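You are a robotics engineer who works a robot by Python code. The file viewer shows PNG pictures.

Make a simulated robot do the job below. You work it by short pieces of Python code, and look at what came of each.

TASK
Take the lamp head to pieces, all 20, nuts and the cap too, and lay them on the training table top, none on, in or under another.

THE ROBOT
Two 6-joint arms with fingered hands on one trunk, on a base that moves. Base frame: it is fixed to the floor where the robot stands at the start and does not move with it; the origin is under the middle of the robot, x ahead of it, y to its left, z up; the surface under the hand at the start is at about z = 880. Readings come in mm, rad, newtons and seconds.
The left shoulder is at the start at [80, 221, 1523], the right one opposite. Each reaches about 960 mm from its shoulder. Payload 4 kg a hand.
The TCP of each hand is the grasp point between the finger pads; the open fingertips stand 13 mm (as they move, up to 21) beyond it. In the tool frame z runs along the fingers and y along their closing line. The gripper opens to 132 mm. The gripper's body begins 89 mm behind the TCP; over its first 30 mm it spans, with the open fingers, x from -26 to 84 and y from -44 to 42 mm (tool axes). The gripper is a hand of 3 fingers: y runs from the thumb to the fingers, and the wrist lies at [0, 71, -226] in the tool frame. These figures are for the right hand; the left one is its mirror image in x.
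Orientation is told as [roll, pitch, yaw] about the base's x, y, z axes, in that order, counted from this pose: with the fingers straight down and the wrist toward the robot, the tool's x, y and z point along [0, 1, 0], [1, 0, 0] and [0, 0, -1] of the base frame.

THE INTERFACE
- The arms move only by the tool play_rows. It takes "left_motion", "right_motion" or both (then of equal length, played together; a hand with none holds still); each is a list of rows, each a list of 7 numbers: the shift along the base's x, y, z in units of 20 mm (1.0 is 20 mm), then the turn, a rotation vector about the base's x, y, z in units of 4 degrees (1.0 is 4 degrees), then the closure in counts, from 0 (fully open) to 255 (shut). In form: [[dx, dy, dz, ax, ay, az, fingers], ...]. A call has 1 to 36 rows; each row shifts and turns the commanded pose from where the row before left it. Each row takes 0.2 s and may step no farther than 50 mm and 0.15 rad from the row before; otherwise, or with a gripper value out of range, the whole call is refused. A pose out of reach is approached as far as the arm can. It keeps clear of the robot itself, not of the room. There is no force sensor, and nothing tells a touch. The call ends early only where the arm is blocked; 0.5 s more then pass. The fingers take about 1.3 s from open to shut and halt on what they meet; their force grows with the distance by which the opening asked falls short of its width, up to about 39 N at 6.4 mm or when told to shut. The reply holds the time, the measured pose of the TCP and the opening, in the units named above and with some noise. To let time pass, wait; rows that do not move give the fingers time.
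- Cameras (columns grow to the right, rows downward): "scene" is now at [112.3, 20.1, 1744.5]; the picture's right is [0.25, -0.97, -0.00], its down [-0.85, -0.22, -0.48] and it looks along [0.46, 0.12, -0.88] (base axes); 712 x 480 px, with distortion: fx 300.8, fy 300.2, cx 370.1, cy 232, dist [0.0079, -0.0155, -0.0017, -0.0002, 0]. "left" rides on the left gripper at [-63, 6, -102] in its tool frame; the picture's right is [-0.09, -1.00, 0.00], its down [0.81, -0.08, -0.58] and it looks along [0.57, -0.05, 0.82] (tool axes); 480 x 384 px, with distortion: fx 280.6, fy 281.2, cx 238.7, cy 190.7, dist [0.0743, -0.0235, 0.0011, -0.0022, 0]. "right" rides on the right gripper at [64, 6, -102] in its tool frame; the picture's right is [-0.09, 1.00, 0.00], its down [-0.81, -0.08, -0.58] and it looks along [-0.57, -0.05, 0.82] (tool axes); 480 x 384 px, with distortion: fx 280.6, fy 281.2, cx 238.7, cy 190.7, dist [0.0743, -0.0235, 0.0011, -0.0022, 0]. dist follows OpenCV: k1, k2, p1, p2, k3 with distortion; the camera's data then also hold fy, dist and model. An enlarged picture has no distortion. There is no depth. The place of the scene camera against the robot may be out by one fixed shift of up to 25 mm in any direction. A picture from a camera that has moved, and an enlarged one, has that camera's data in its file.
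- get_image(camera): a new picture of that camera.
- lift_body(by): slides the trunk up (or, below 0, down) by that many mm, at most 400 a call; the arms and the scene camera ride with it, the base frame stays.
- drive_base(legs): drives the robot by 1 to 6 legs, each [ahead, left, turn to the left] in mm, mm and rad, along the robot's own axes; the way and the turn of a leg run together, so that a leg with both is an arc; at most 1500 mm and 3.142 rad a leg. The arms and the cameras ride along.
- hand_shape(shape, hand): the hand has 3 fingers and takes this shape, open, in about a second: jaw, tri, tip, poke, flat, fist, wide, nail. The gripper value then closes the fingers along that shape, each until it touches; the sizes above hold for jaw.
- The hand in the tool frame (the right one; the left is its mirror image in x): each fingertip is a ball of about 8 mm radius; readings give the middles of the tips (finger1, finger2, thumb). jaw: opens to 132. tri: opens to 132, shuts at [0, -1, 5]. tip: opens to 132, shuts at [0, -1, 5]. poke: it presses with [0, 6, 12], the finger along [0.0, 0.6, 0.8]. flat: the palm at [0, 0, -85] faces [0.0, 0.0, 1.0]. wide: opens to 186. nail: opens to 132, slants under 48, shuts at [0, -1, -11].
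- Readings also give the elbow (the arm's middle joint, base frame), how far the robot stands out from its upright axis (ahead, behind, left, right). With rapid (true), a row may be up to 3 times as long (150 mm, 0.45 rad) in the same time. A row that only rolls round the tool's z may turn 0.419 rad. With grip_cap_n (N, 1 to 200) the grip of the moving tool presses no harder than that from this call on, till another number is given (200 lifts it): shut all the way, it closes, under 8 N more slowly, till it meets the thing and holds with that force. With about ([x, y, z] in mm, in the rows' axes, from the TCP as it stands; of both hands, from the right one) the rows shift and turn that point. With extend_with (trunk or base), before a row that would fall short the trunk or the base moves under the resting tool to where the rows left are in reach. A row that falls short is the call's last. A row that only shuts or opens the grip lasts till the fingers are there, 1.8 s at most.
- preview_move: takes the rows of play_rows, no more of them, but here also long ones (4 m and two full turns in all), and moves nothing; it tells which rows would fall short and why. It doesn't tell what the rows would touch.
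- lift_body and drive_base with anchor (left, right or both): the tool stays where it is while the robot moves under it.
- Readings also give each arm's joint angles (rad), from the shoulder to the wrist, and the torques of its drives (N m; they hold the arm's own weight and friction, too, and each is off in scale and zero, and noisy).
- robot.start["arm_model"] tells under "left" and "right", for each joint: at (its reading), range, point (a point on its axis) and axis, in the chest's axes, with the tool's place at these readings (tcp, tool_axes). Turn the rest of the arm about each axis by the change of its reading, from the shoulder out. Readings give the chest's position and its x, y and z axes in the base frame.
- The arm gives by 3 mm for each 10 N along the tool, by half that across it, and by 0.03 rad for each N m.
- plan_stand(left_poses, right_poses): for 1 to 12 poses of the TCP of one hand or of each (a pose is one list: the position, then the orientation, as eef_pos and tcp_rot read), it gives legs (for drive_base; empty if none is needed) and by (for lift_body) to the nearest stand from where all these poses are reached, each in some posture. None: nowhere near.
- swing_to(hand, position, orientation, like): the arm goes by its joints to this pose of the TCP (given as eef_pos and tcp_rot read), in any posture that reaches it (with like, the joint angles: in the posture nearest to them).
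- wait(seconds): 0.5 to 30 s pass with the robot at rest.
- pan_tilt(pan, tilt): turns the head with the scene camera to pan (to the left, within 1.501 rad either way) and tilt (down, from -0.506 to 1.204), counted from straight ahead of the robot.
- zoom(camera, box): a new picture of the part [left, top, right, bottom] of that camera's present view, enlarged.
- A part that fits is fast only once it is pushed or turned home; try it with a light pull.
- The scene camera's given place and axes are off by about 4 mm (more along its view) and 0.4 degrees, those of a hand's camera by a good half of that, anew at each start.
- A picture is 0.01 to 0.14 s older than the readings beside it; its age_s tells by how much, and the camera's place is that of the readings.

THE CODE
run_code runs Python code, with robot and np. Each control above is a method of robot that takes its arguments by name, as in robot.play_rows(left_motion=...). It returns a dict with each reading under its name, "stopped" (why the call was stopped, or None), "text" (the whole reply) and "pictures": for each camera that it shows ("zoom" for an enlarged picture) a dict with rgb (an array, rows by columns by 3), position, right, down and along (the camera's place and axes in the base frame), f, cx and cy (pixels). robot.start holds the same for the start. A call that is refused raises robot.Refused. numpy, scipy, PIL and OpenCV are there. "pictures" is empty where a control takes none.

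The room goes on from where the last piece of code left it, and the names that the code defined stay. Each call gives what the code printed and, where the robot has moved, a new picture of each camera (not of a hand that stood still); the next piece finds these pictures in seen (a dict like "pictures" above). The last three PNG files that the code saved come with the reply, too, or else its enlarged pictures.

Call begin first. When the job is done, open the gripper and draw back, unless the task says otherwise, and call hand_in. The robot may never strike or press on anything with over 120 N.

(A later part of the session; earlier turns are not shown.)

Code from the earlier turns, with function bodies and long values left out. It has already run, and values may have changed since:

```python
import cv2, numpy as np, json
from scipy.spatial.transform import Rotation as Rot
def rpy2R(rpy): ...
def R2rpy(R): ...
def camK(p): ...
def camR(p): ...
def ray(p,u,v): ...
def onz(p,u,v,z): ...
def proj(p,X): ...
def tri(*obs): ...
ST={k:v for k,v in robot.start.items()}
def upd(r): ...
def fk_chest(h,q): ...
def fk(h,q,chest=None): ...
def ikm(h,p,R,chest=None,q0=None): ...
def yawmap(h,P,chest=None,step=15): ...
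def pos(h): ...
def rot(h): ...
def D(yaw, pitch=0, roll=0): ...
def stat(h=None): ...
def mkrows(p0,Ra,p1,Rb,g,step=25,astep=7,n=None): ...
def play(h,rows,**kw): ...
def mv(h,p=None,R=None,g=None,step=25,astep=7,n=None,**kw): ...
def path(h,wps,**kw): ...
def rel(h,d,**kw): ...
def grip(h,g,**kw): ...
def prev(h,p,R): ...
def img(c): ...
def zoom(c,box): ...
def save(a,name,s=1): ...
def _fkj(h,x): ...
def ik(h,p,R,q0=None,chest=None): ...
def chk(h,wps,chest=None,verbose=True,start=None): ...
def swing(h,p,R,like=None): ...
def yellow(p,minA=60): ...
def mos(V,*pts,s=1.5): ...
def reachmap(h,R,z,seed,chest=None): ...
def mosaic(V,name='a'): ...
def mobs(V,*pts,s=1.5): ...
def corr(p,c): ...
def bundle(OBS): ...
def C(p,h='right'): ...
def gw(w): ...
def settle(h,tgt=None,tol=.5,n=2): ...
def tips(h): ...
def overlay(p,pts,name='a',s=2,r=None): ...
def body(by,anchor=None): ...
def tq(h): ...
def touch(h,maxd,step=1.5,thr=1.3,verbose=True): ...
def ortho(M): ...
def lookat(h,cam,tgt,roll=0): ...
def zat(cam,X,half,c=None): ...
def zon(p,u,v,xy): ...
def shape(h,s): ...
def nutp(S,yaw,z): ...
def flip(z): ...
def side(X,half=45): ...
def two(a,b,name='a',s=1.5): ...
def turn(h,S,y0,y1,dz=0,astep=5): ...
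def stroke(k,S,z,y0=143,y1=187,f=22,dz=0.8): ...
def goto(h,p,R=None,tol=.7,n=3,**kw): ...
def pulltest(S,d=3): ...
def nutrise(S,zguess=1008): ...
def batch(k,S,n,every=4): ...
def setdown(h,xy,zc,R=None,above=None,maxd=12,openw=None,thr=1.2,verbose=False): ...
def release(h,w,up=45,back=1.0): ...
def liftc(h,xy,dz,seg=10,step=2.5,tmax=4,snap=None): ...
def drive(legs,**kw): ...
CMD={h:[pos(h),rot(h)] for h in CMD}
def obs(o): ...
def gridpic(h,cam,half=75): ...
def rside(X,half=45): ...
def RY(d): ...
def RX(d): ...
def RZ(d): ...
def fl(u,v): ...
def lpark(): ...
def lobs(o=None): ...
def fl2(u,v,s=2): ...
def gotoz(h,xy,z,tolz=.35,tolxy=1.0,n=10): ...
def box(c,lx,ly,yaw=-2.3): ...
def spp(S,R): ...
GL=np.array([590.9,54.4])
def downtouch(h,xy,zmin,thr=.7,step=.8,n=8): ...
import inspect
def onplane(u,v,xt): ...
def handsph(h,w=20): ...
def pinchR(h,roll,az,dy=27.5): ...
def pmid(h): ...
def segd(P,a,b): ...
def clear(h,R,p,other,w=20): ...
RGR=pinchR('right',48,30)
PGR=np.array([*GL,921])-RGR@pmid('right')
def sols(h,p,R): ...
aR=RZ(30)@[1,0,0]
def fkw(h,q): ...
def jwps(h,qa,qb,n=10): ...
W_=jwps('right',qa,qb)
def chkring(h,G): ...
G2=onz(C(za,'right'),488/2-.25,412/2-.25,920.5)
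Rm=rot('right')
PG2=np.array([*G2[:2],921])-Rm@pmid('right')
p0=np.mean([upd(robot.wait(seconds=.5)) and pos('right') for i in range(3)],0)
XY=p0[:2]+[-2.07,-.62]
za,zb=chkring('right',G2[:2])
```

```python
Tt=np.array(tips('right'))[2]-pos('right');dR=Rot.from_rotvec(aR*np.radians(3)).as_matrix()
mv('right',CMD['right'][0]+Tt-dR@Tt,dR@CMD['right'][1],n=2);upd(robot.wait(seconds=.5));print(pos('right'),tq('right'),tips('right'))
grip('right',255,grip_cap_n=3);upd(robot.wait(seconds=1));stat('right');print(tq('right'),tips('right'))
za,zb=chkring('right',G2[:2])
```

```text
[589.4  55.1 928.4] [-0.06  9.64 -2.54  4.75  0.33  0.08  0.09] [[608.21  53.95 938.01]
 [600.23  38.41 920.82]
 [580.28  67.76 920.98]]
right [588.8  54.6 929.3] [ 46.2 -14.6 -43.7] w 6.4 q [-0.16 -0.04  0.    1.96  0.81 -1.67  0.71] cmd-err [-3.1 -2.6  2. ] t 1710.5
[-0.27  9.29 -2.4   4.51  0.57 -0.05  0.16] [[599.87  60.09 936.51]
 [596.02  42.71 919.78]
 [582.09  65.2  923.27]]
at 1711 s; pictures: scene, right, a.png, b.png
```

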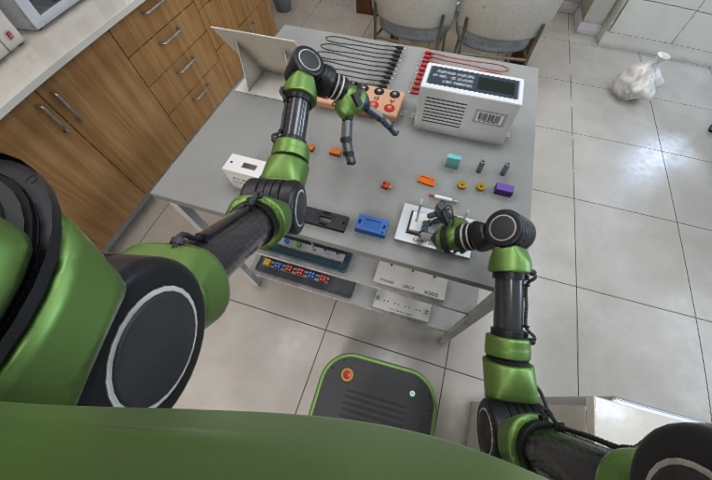

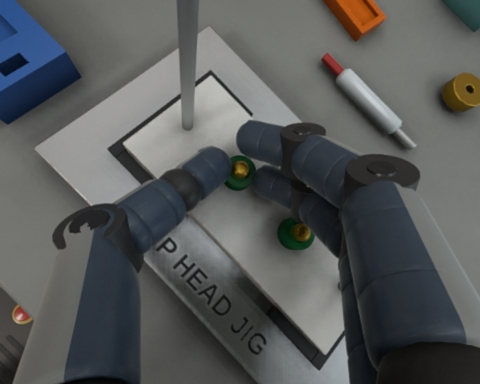

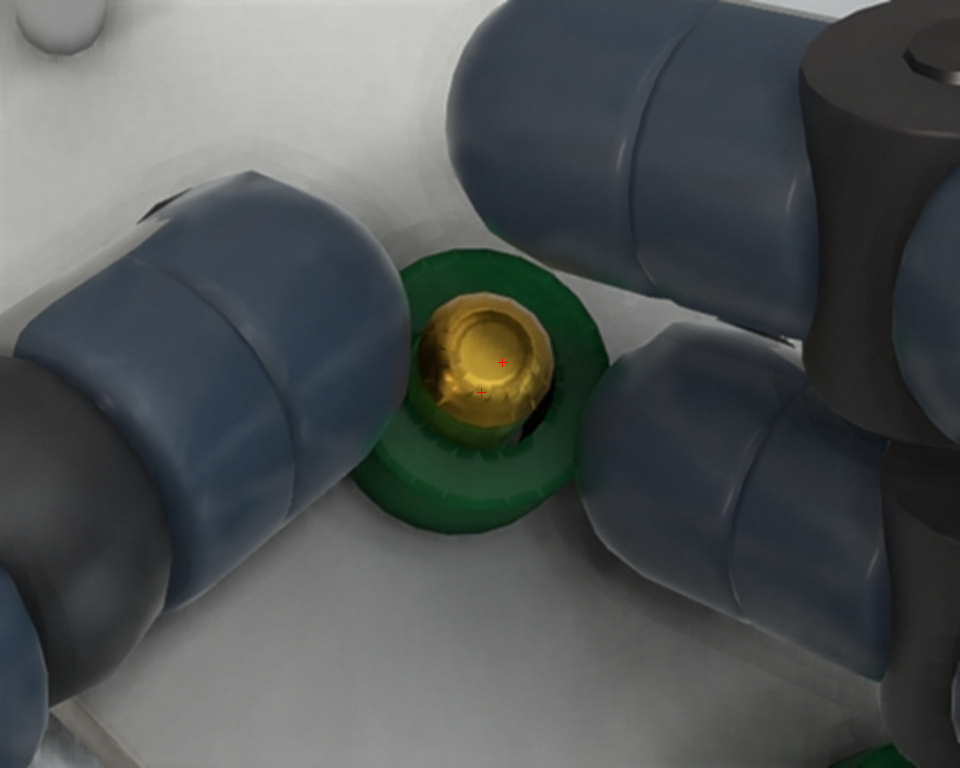

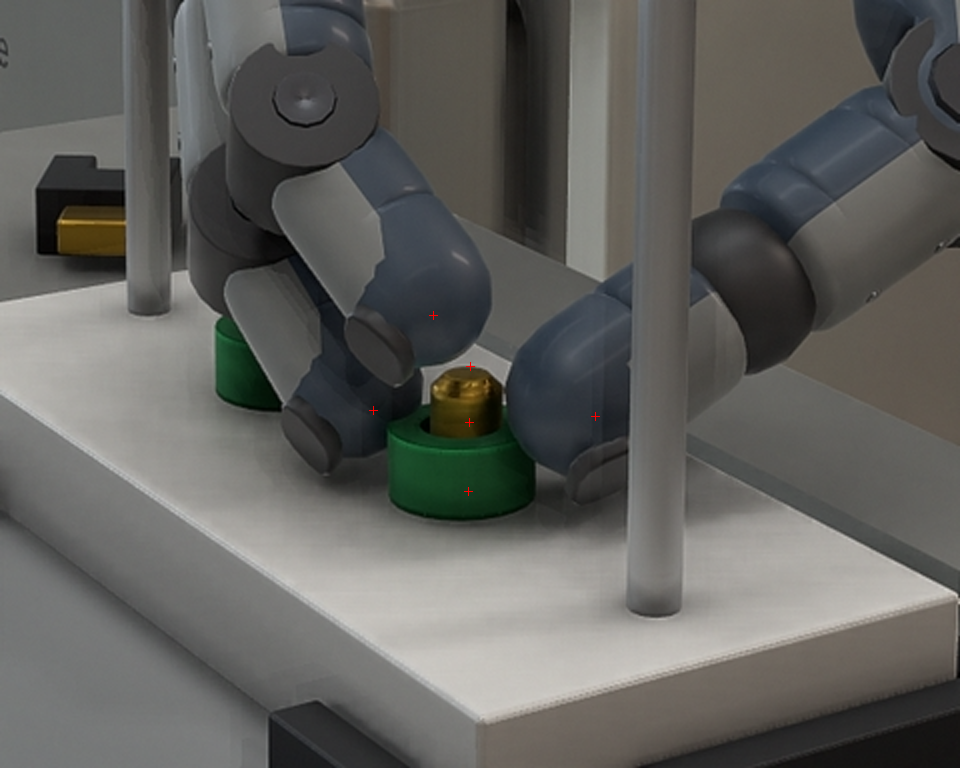

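```python
grip('right',gw(15));upd(robot.wait(seconds=.6));print(tips('right'),tq('right'))
rel('right',[0,0,2]);upd(robot.wait(seconds=.5))
T=np.array(tips('right'));Tt=(T[1]+T[2])/2-pos('right');dR=Rot.from_rotvec(aR*np.radians(-6)).as_matrix()
mv('right',CMD['right'][0]+Tt-dR@Tt,dR@CMD['right'][1],n=3);upd(robot.wait(seconds=.5));print(pos('right'),tq('right'),tips('right'))
def tavg(h,n=3):
    o=[]
    for i in range(n): upd(robot.wait(seconds=.5));o.append(np.vstack([tips(h),pos(h)]))
    return np.mean(o,0)
T=tavg('right');print(T,(T[1]+T[2])/2)
za,zb=chkring('right',G2[:2])
```

```text
[[603.26  56.52 936.51]
 [600.79  37.45 919.71]
 [579.34  66.46 920.74]] [ 0.33 10.63 -2.74  5.43  0.46  0.47  0.01]
[590.   54.4 930.4] [ 0.03 11.74 -2.6   6.51  0.85  0.57 -0.15] [[606.71  54.38 940.8 ]
 [598.91  38.3  924.63]
 [581.15  65.7  922.  ]]
[[606.71  54.38 940.9 ]
 [598.91  38.3  924.73]
 [581.15  65.7  922.1 ]
 [590.    54.4  930.5 ]] [590.03  52.   923.41]
at 1717 s; pictures: scene, right, a.png, b.png
```

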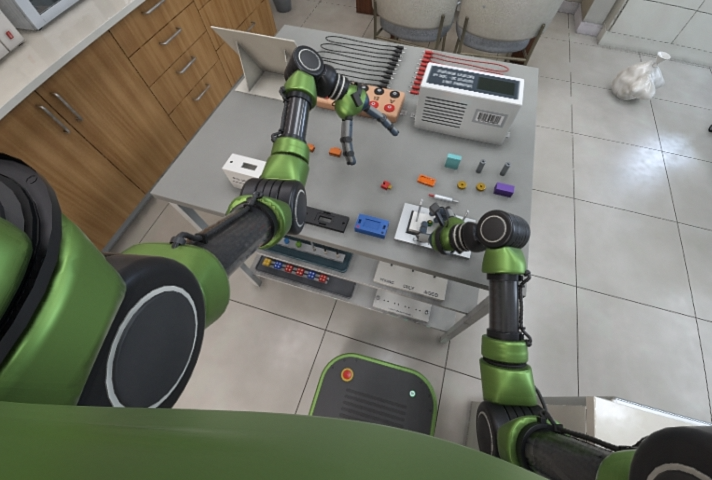

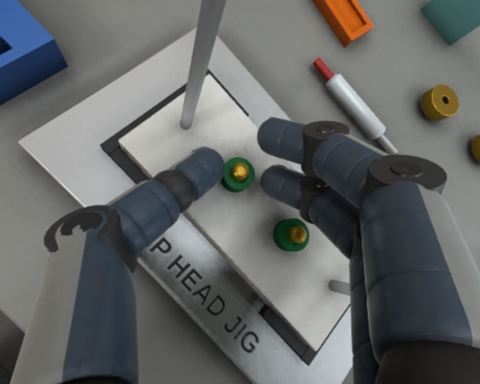

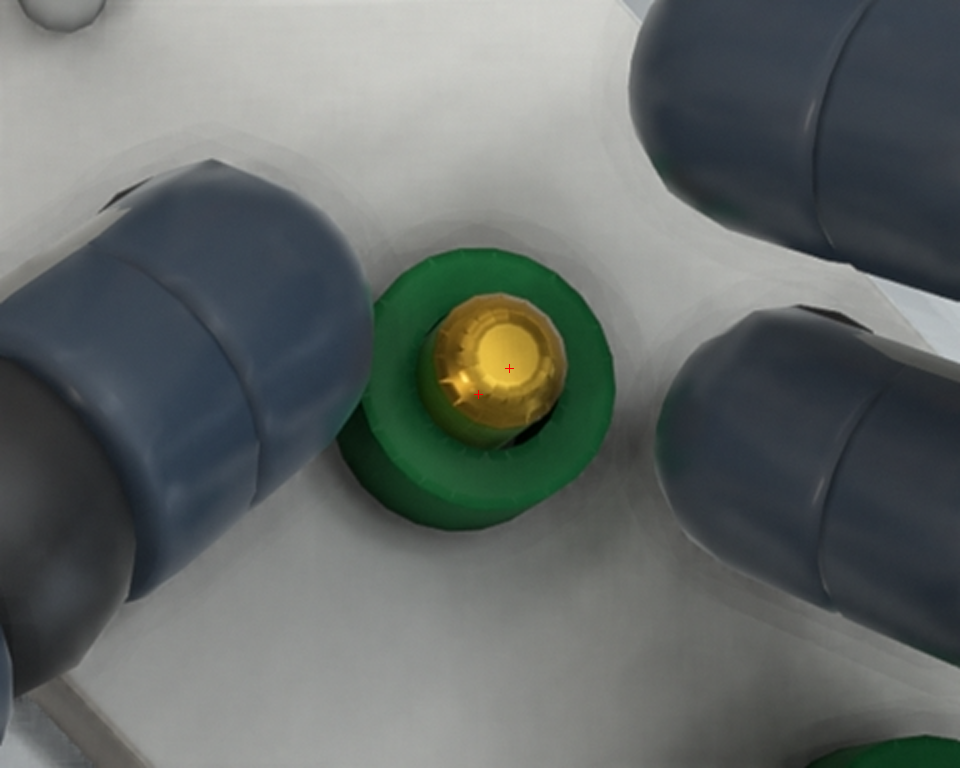

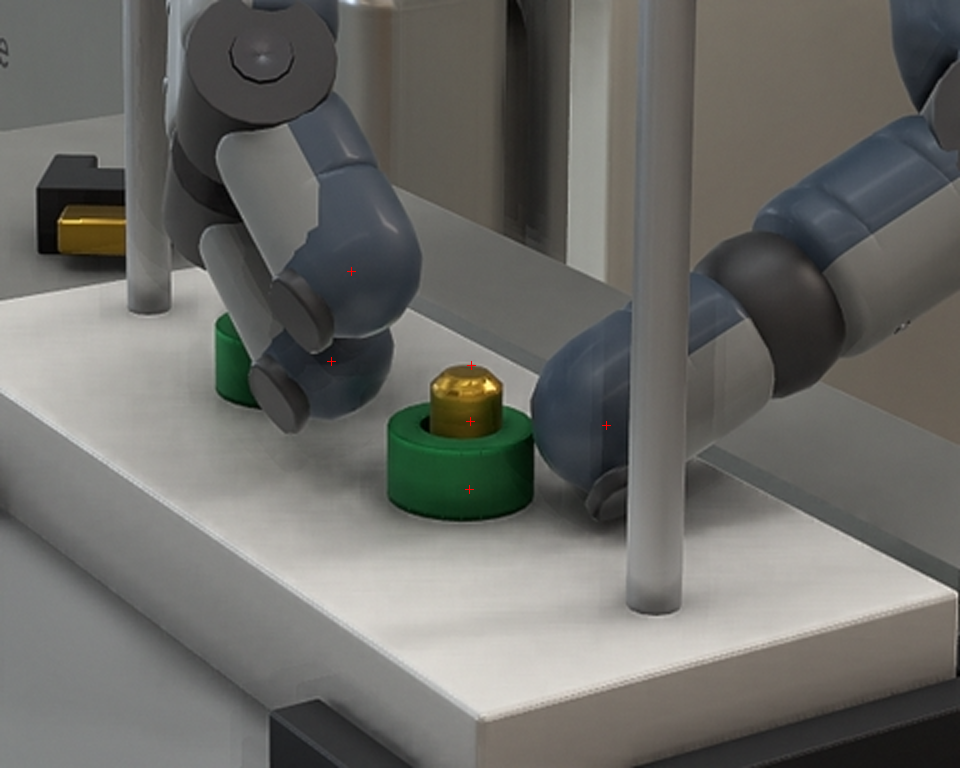

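```python
T=np.array(tips('right'));Tt=T[2]-pos('right');dR=Rot.from_rotvec(aR*np.radians(2)).as_matrix()
mv('right',CMD['right'][0]+Tt-dR@Tt+[-.4,.9,0],dR@CMD['right'][1],n=2);upd(robot.wait(seconds=.5));print(pos('right'),tq('right'),tips('right'))
for i in range(4):
    rel('right',[0,0,-1]);upd(robot.wait(seconds=.5));print(CMD['right'][0],pos('right'),tq('right')[[1,3]],np.array(tips('right'))[1:,2])
    if tq('right')[1]<9.3:break
grip('right',255,grip_cap_n=2.5);upd(robot.wait(seconds=1));stat('right');print(tq('right'),tips('right'))
za,zb=chkring('right',G2[:2])
```

```text
[589.1  55.5 929.6] [ 0.01 10.48 -2.51  6.35  0.69  0.46 -0.02] [[605.98  55.23 939.72]
 [597.91  39.55 923.28]
 [580.03  67.27 921.1 ]]
[591.3   58.49 927.59] [588.4  55.6 928. ] [10.28  5.02] [921.67 919.5 ]
[591.3   58.49 926.59] [590.   55.2 929.6] [8.24 3.72] [923.27 921.11]
right [590.1  55.3 928.4] [ 44.9 -18.3 -43.4] w 7.4 q [-0.19 -0.04  0.    1.97  0.74 -1.65  0.71] cmd-err [-1.2 -3.2  1.8] t 1722.4
[ 0.79 10.01 -2.71  4.98  0.21  0.37  0.09] [[600.69  61.26 935.68]
 [599.03  41.47 920.52]
 [583.38  64.77 922.09]]
at 1722 s; pictures: scene, right, a.png, b.png
```

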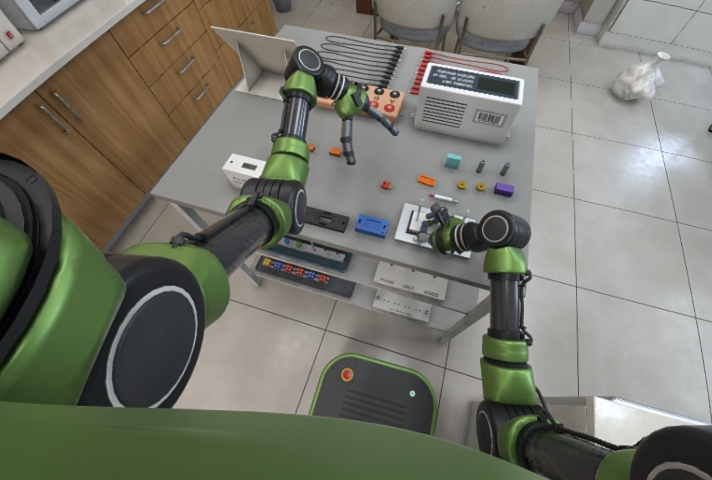

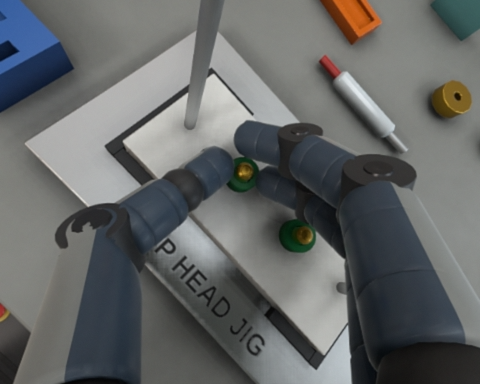

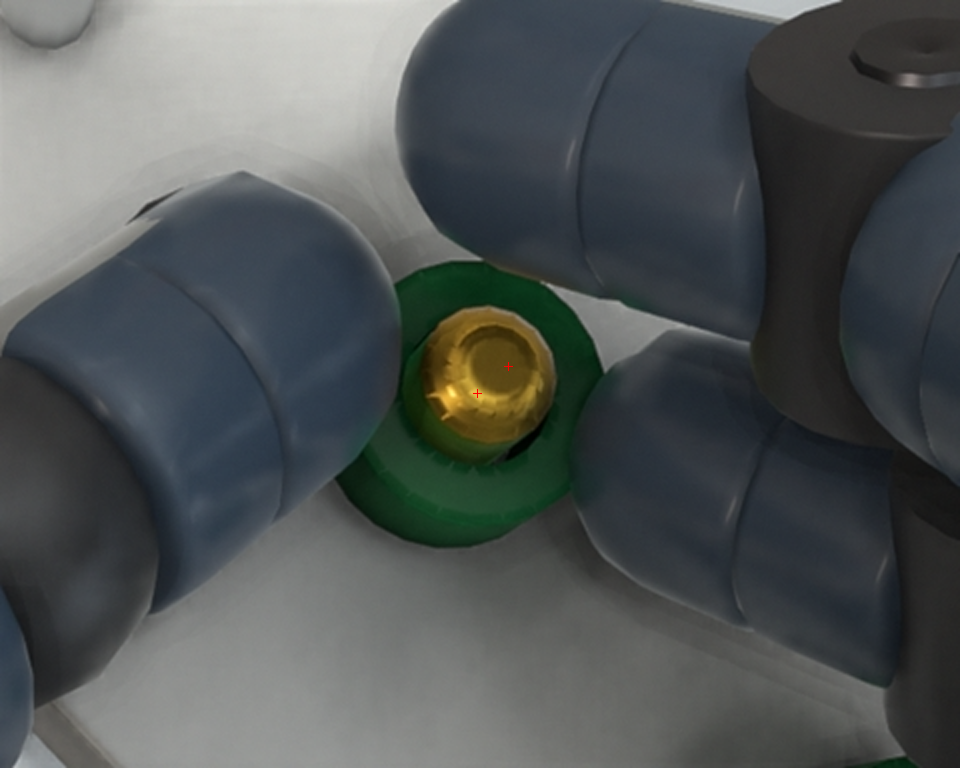

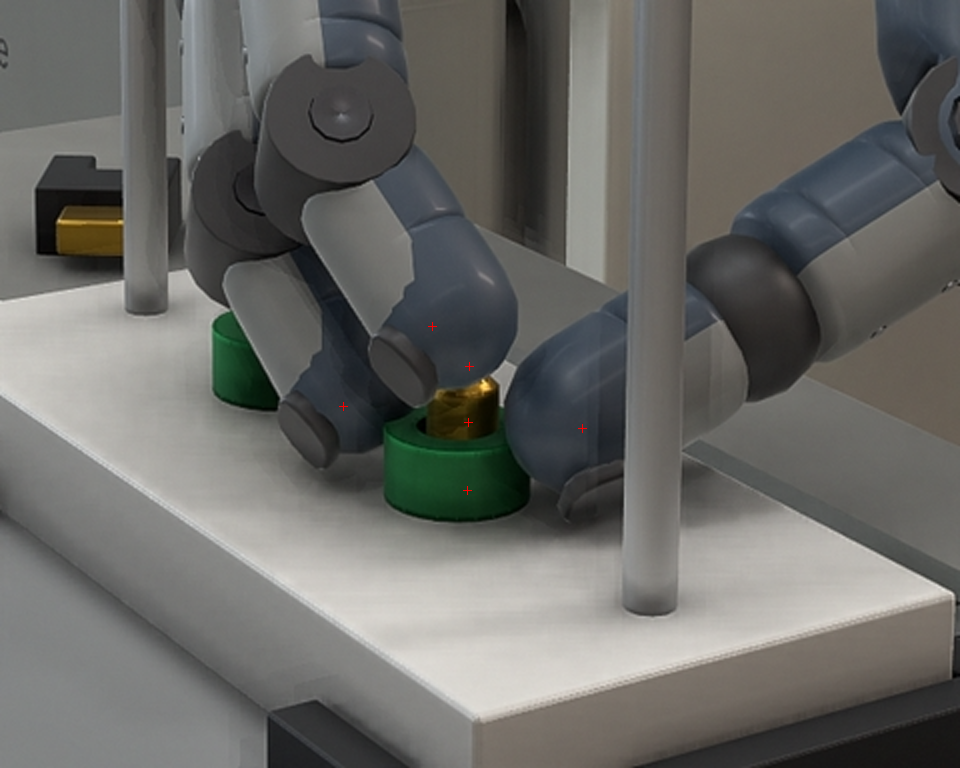

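```python
V=liftc('right',pos('right')[:2]+[-.2,.3],18,seg=4.5,step=2.5,snap=lambda:side([590.3,53.2,928],40))
mosaic(V);print(tips('right'))
```

```text
[589.   55.5 931.3] tq 11.78 w 7.5
[588.5  55.3 935.3] tq 11.65 w 7.5
[589.3  55.4 939.3] tq 11.5 w 7.3
[591.   55.6 944.4] tq 11.5 w 0.0
[[600.2   63.46 950.02]
 [593.86  45.85 934.81]
 [588.44  61.02 939.63]]
at 1728 s; pictures: scene, right, a.png
```

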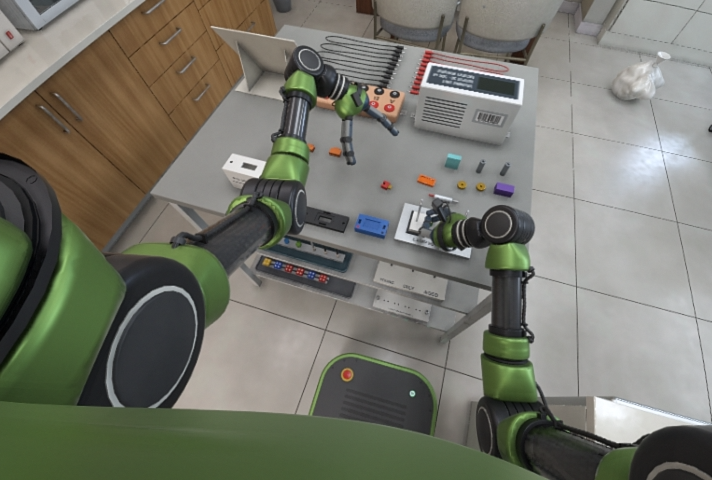

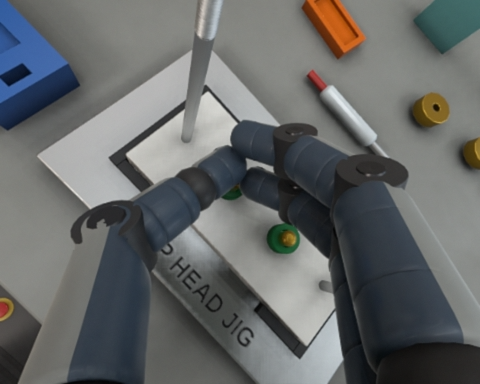

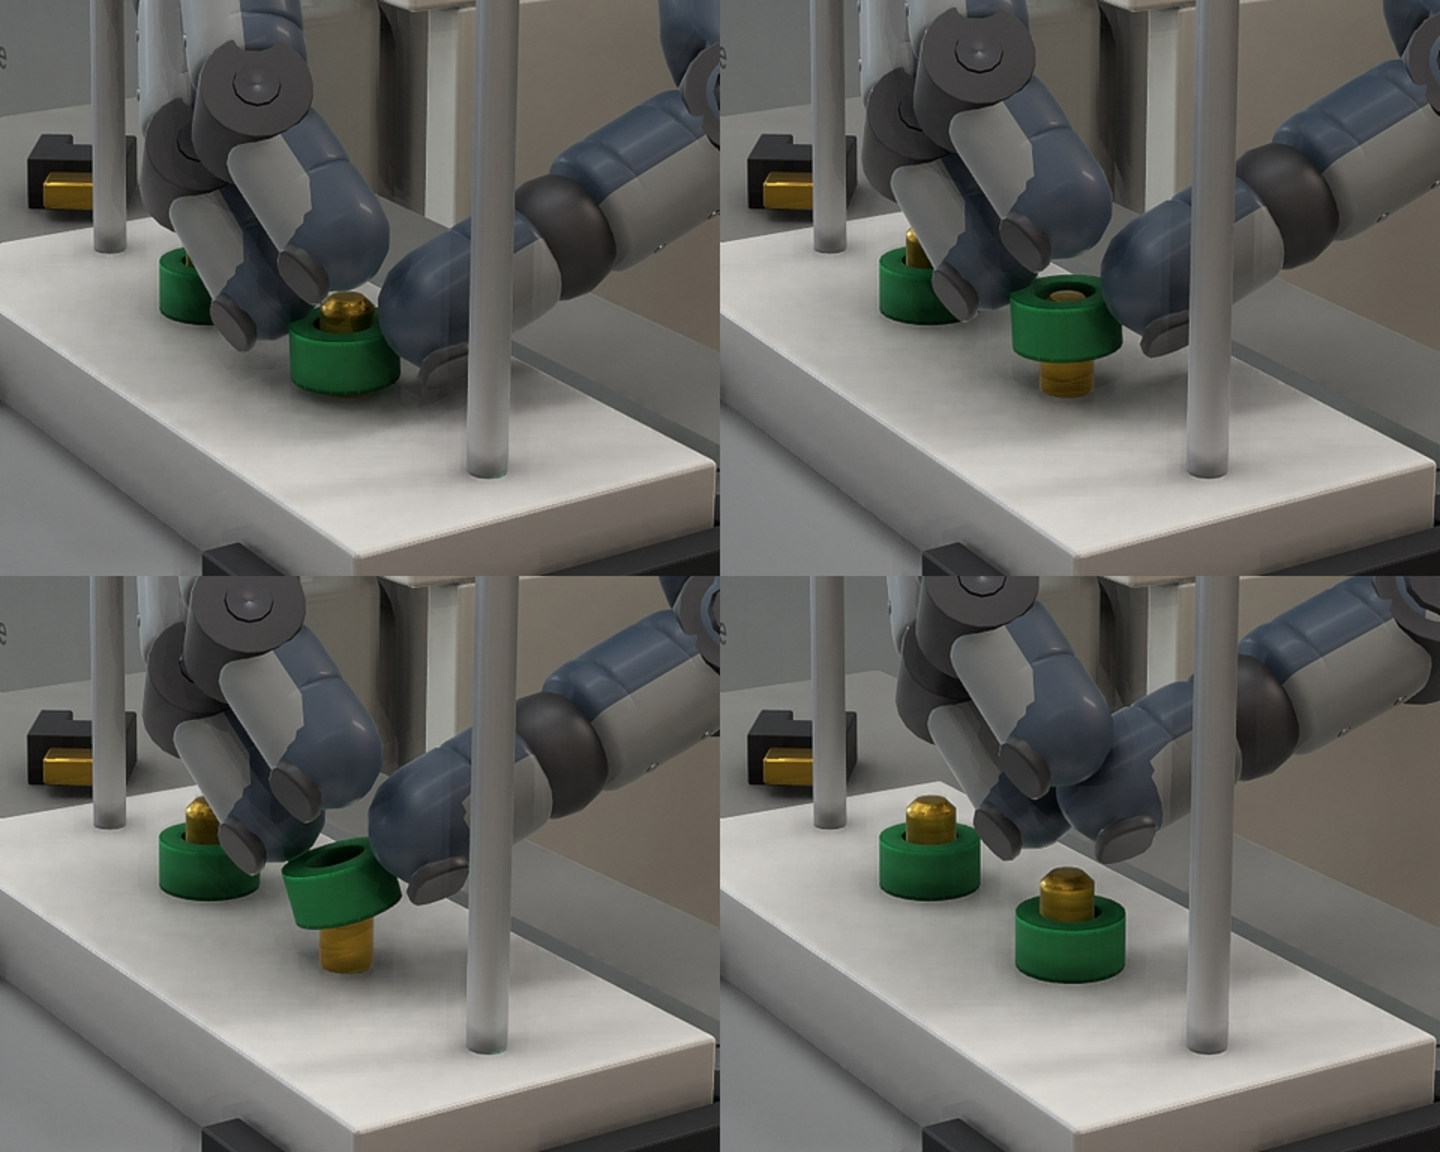

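```python
rel('right',[0,0,8],step=4);grip('right',gw(16),grip_cap_n=5)
a=PGR+[-8,-2,105]
w=[dict(p=CMD['right'][0]+[-3,-2,25],step=8),dict(p=a,R=RGR,step=12),W_[-1]]+W_[::-1][1:]+[dict(p=[640,34,1060],R=D(177.8,0)),dict(p=[670,60,1030])]
assert chk('right',w,verbose=False);path('right',w);upd(robot.wait(seconds=.5))
V=[]
for s in('flat','tip','tri','wide'):
    shape('right',s)
    for g in(0,gw(16)):
        grip('right',g);upd(robot.wait(seconds=.6));T=np.array(tips('right'));print(s,g,ST['right_width'],((T-pos('right'))@rot('right')).round(1).tolist())
    V.append(side(pos('right')+[0,0,25],110))
mosaic(V)
```

```text
flat 0 0.0 [[11.3, 24.1, 16.3], [-12.0, 24.4, 15.9], [-0.2, 22.6, 1.2]]
flat 224 0.0 [[11.3, 24.1, 16.3], [-12.0, 24.4, 15.9], [-0.0, 24.2, 1.0]]
tip 0 131.4 [[11.7, 74.0, 4.8], [-11.7, 72.9, 4.1], [0.2, -75.4, 4.4]]
tip 224 15.5 [[11.7, 16.3, 4.4], [-12.6, 16.0, 5.0], [0.4, -17.2, 4.4]]
tri 0 131.4 [[12.5, 73.0, 4.6], [-12.1, 73.9, 5.3], [0.1, -74.3, 4.2]]
tri 224 15.7 [[12.0, 16.3, 5.3], [-11.9, 15.7, 5.9], [-0.4, -16.3, 3.9]]
wide 0 184.5 [[12.0, 100.2, -11.3], [-12.5, 101.3, -11.4], [-0.2, -103.6, -15.5]]
wide 224 21.2 [[11.0, 19.2, 6.2], [-12.2, 18.7, 4.7], [-0.0, -21.3, 4.3]]
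at 1767 s; pictures: scene, right, a.png
```

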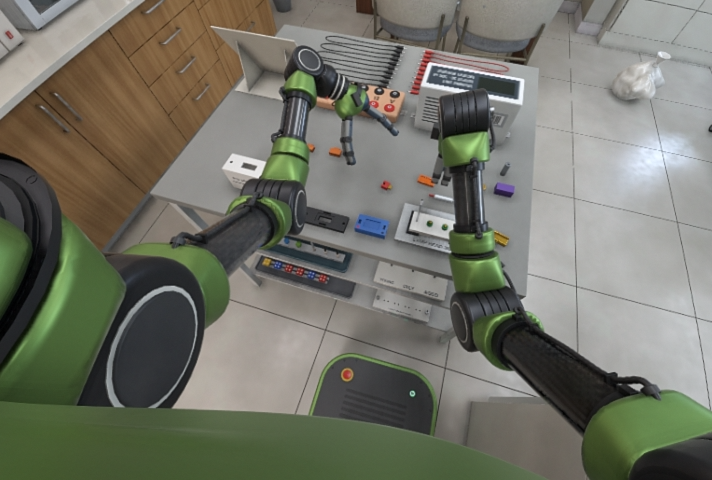

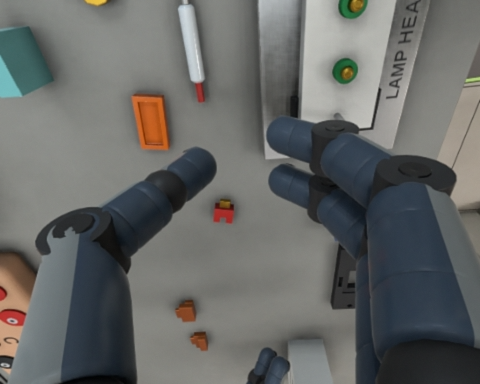

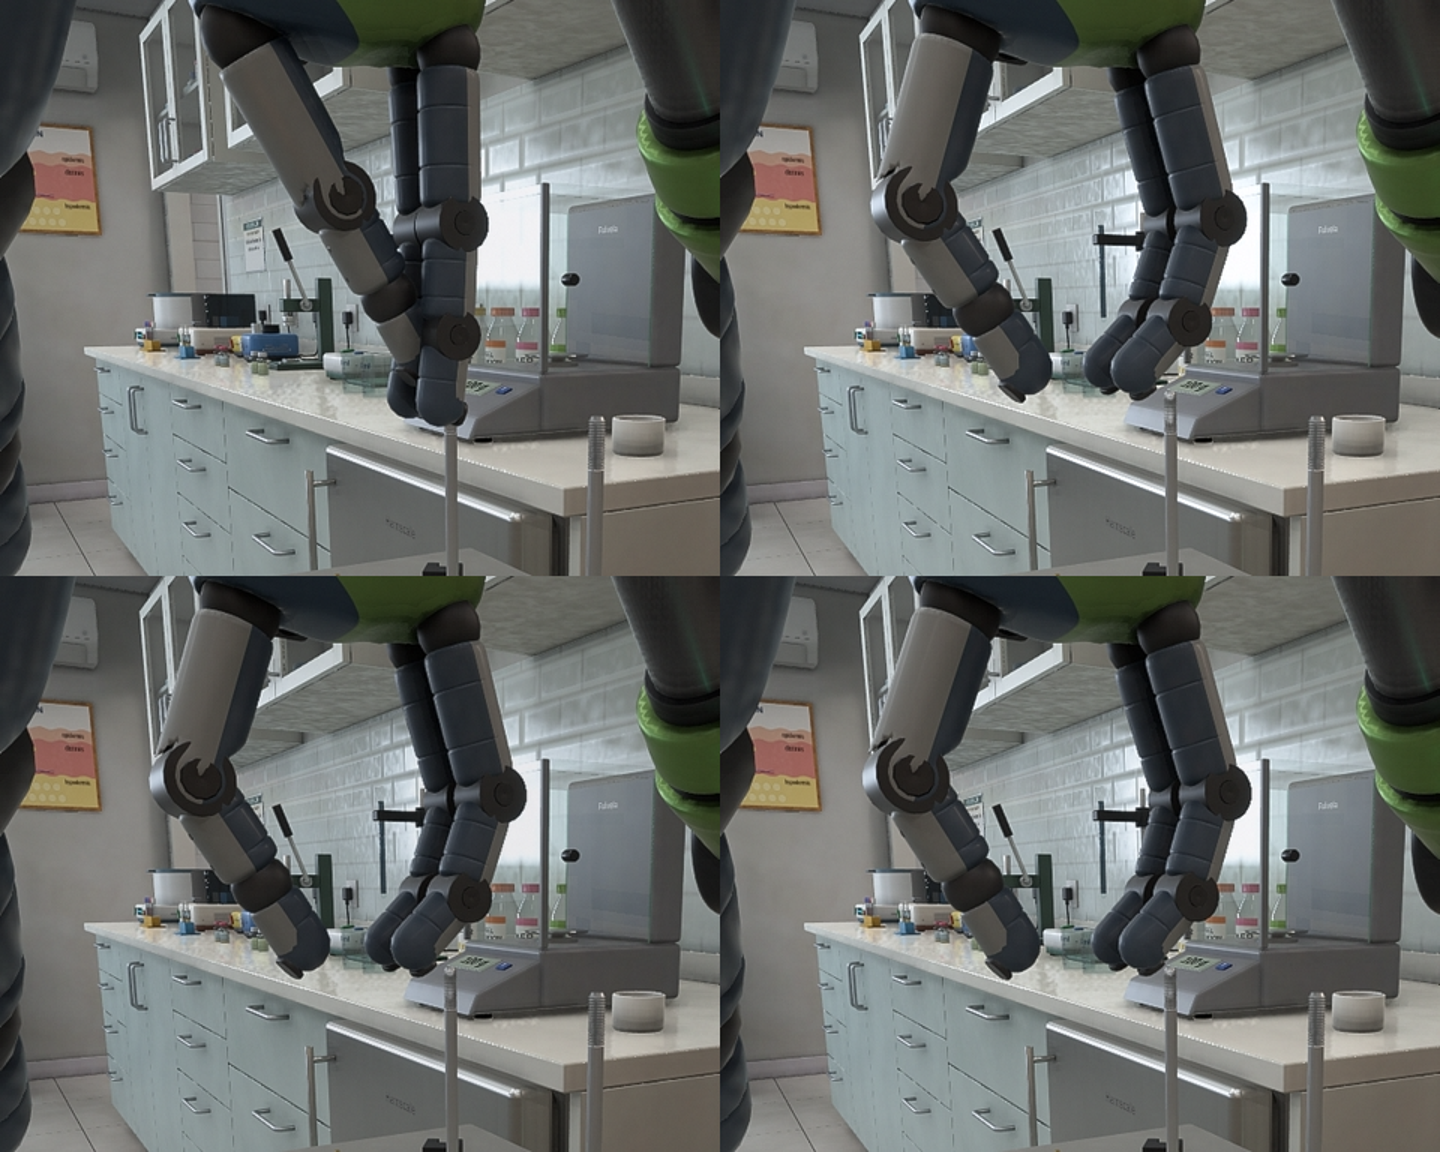

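```python
shape('right','jaw');grip('right',gw(20))
R0=D(177.8,0);S0=spp(GL,R0);print(S0)
w=[dict(p=[*S0,1030],R=R0),dict(p=[*S0,965],step=15),dict(p=[*S0,940],step=6)]
assert chk('right',w,verbose=False);path('right',w[:1]);goto('right',[*S0,1025]);goto('right',[*S0,938],step=10);stat('right');print(tips('right'))
za,zb=chkring('right',GL)
```

```text
[593.9   54.28]
right [593.8  53.5 937.6] [ -0.2  -0.2 177.9] w 20.1 q [-0.48  0.19  0.    1.88 -0.32 -1.45 -2.69] cmd-err [-3.  -3.3  0.4] t 1782.0
[[612.73  64.03 932.89]
 [610.36  40.54 932.7 ]
 [573.87  55.32 933.16]]
at 1782 s; pictures: scene, right, a.png, b.png
```

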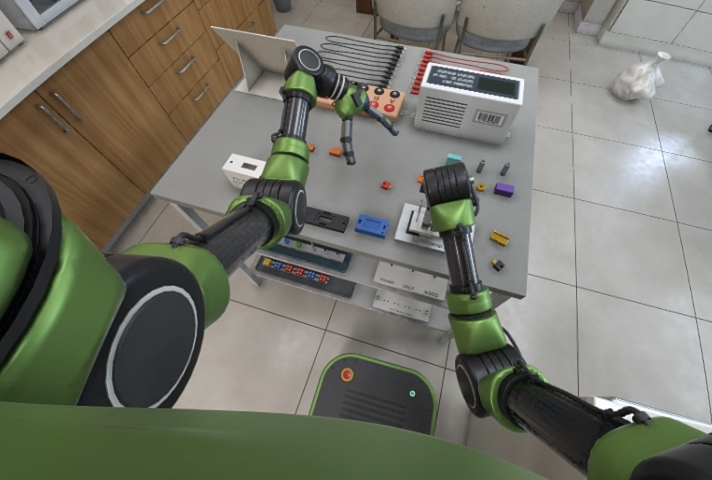

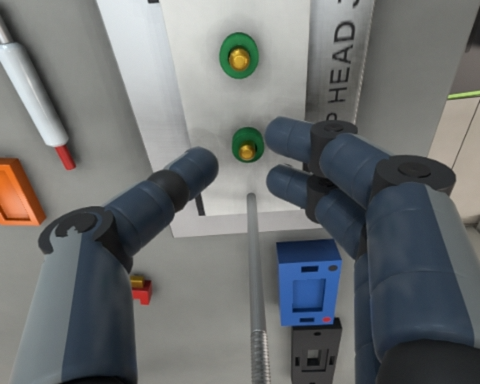

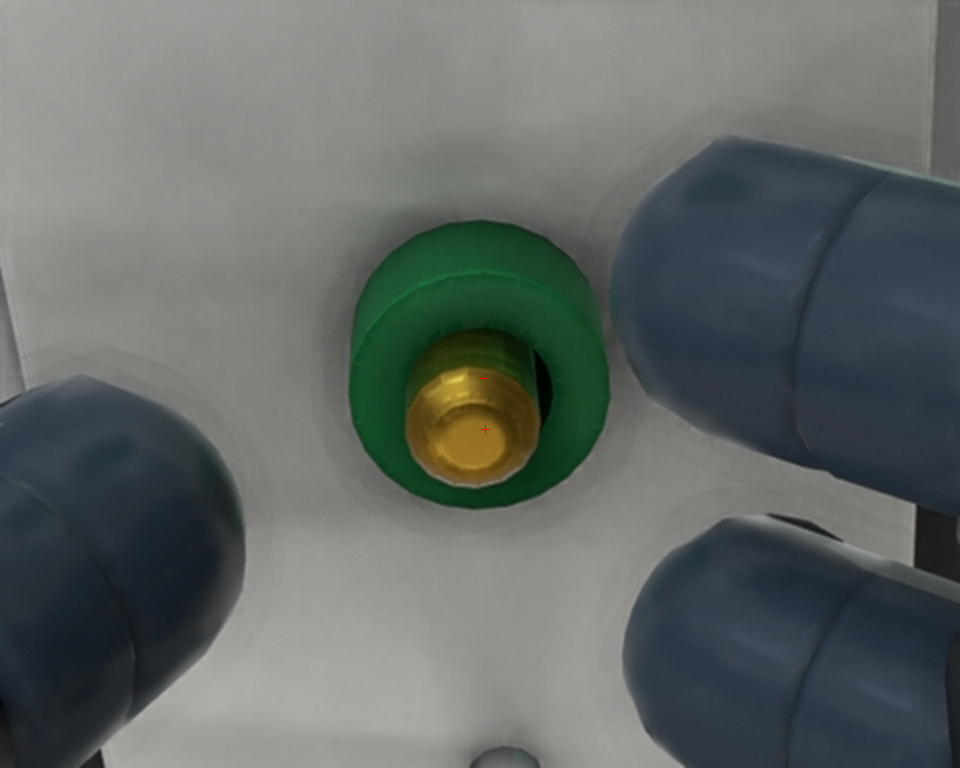

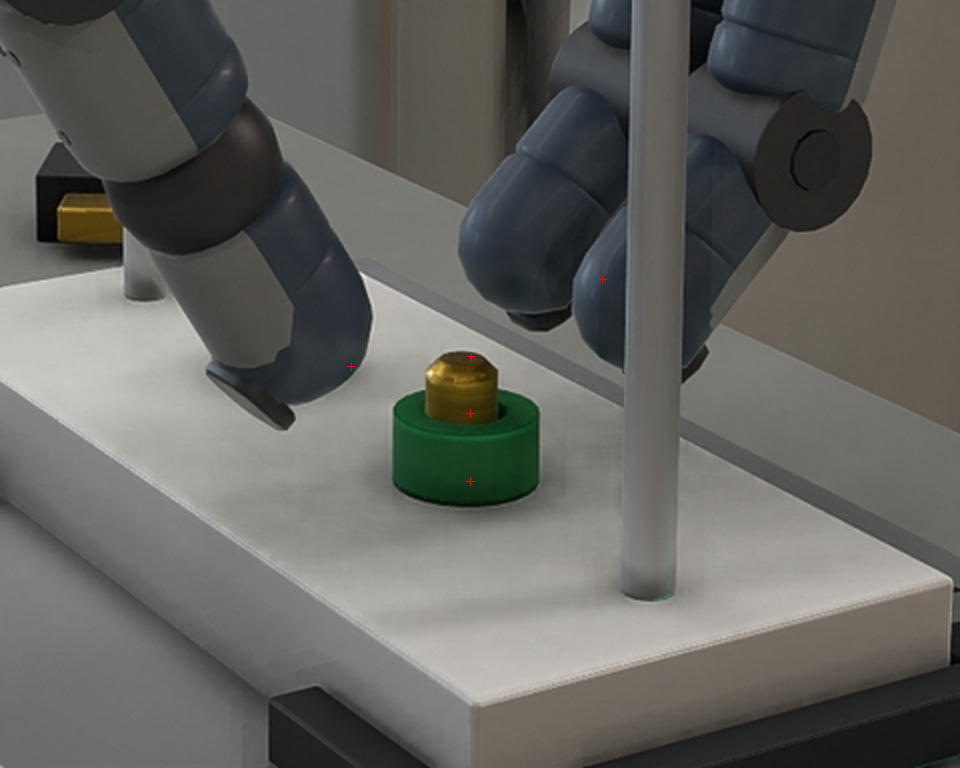

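```python
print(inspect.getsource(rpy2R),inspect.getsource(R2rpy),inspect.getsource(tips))
RLEV=R0.copy()
R0=np.array([[0,1,0],[1,0,0],[0,0,-1.]]).T
print(RLEV,D(177.8,0),CMD['right'][1],tips('right'))
import types
used=set()
for k,f in list(globals().items()):
    if isinstance(f,types.FunctionType): used|={n for n in f.__code__.co_names if n in globals() and not callable(globals()[n]) and not isinstance(globals()[n],types.ModuleType)}
print(used)
```

```text
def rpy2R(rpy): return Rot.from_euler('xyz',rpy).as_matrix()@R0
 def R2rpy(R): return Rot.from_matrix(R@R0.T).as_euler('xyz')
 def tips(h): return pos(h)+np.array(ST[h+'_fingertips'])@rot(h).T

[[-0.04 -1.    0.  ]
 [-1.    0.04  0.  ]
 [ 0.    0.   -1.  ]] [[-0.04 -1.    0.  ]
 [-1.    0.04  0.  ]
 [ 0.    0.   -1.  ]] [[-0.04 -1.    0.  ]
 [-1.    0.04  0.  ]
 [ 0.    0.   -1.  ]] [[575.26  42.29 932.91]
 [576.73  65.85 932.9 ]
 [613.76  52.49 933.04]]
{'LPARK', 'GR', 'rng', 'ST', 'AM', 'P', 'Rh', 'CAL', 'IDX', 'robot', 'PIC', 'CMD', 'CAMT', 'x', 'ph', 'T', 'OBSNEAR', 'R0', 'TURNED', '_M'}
at 1782 s; pictures: none, as the robot has not moved
```

```python
N1=onz(C(za,'right'),472/2-.25,437/2-.25,927);print(N1)
print(tri((C(za,'right'),472/2-.25,437/2-.25),(C(zb,'left'),(959-461)/2-.25,(767-358)/2-.25)))
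S0=spp(N1[:2],RLEV);print(S0)
grip('right',gw(14));upd(robot.wait(seconds=.5))
gotoz('right',S0,930,tolz=.6,tolxy=.7,n=12);stat('right')
downtouch('right',S0,924.5,thr=1.6,step=.8,n=8);print(tips('right'))
za,zb=chkring('right',N1[:2])
```

```text
[591.72  54.85 927.  ]
(array([591.98,  54.57, 927.16]), [0.3, 0.3])
[594.72  54.74]
right [594.3  54.2 930.3] [ -0.2  -0.2 177.7] w 14.0 q [-0.48  0.19  0.    1.87 -0.32 -1.43 -2.68] cmd-err [-2.6 -2.9 -0.2] t 1790.4
929.7 [594.4  54.5 930.5] 16.18 16.34
928.9 [593.5  55.9 931.1] 16.21 16.34
928.1 [594.7  54.2 927.9] 15.98 16.34
927.3 [594.6  54.  926.8] 15.71 16.34
926.5 [596.3  54.2 927.6] 16.39 16.34
925.7 [594.8  56.  926.7] 16.68 16.34
924.9 [593.6  54.3 925. ] 16.02 16.34
924.1 [593.9  54.4 925.1] 15.68 16.34
[[578.64  43.   919.98]
 [579.17  67.09 920.35]
 [609.6   54.31 921.39]]
at 1798 s; pictures: scene, right, a.png, b.png
```

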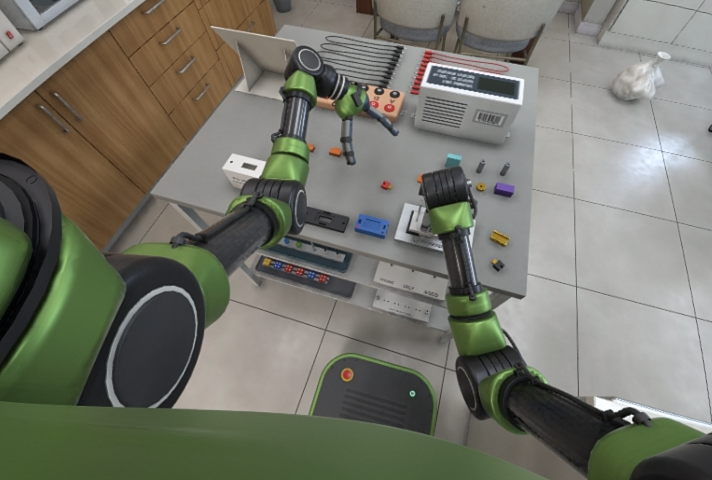

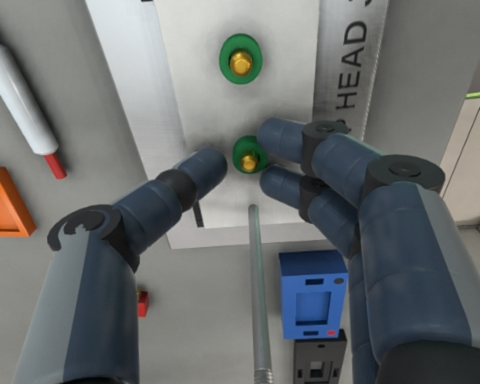

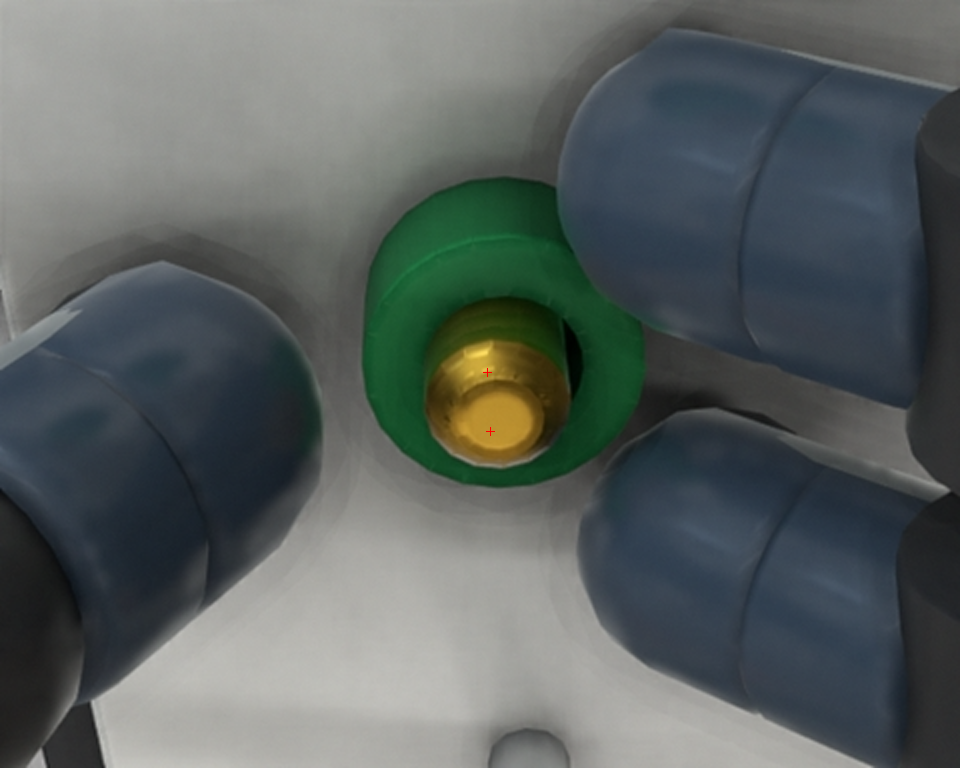

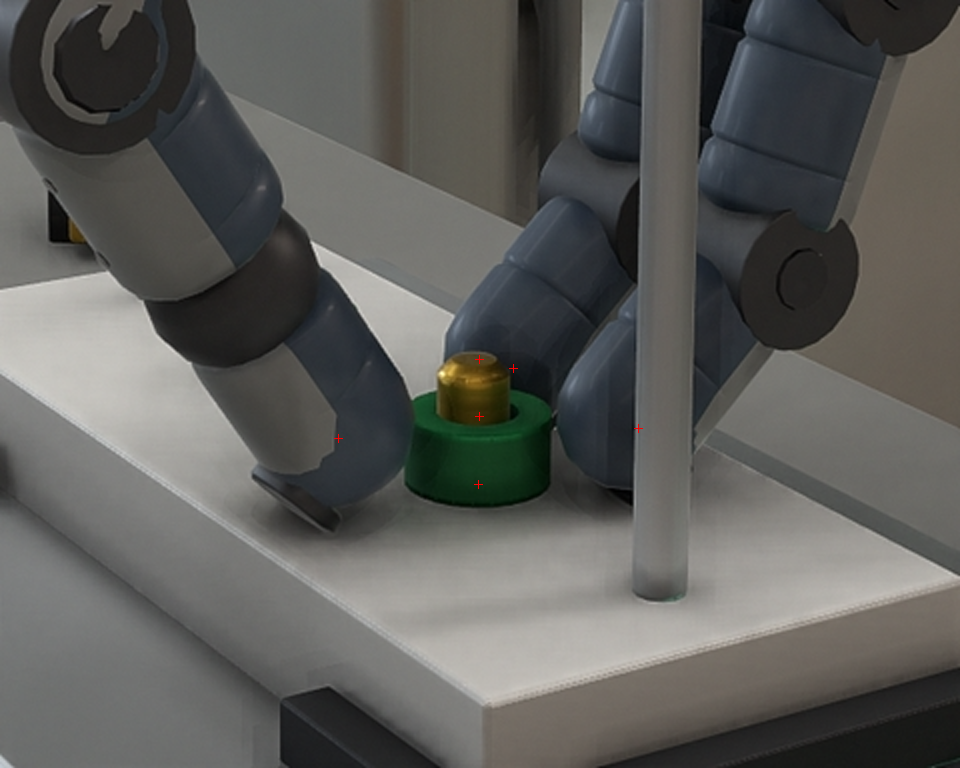

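```python
downtouch('right',S0,922,thr=1.5,step=.8,n=5);print(tips('right'),tq('right'))
za,zb=chkring('right',N1[:2])
```

```text
923.3 [594.   54.3 925. ] 15.16 15.13
922.5 [594.3  54.2 924.8] 13.79 15.13
921.7 [594.3  55.1 925.1] 12.98 15.13
[[579.01  43.76 919.92]
 [579.64  67.85 920.32]
 [610.02  54.95 921.43]] [-0.16 12.98 -2.36  3.38  0.45  0.54  0.09]
at 1801 s; pictures: scene, a.png, b.png
```

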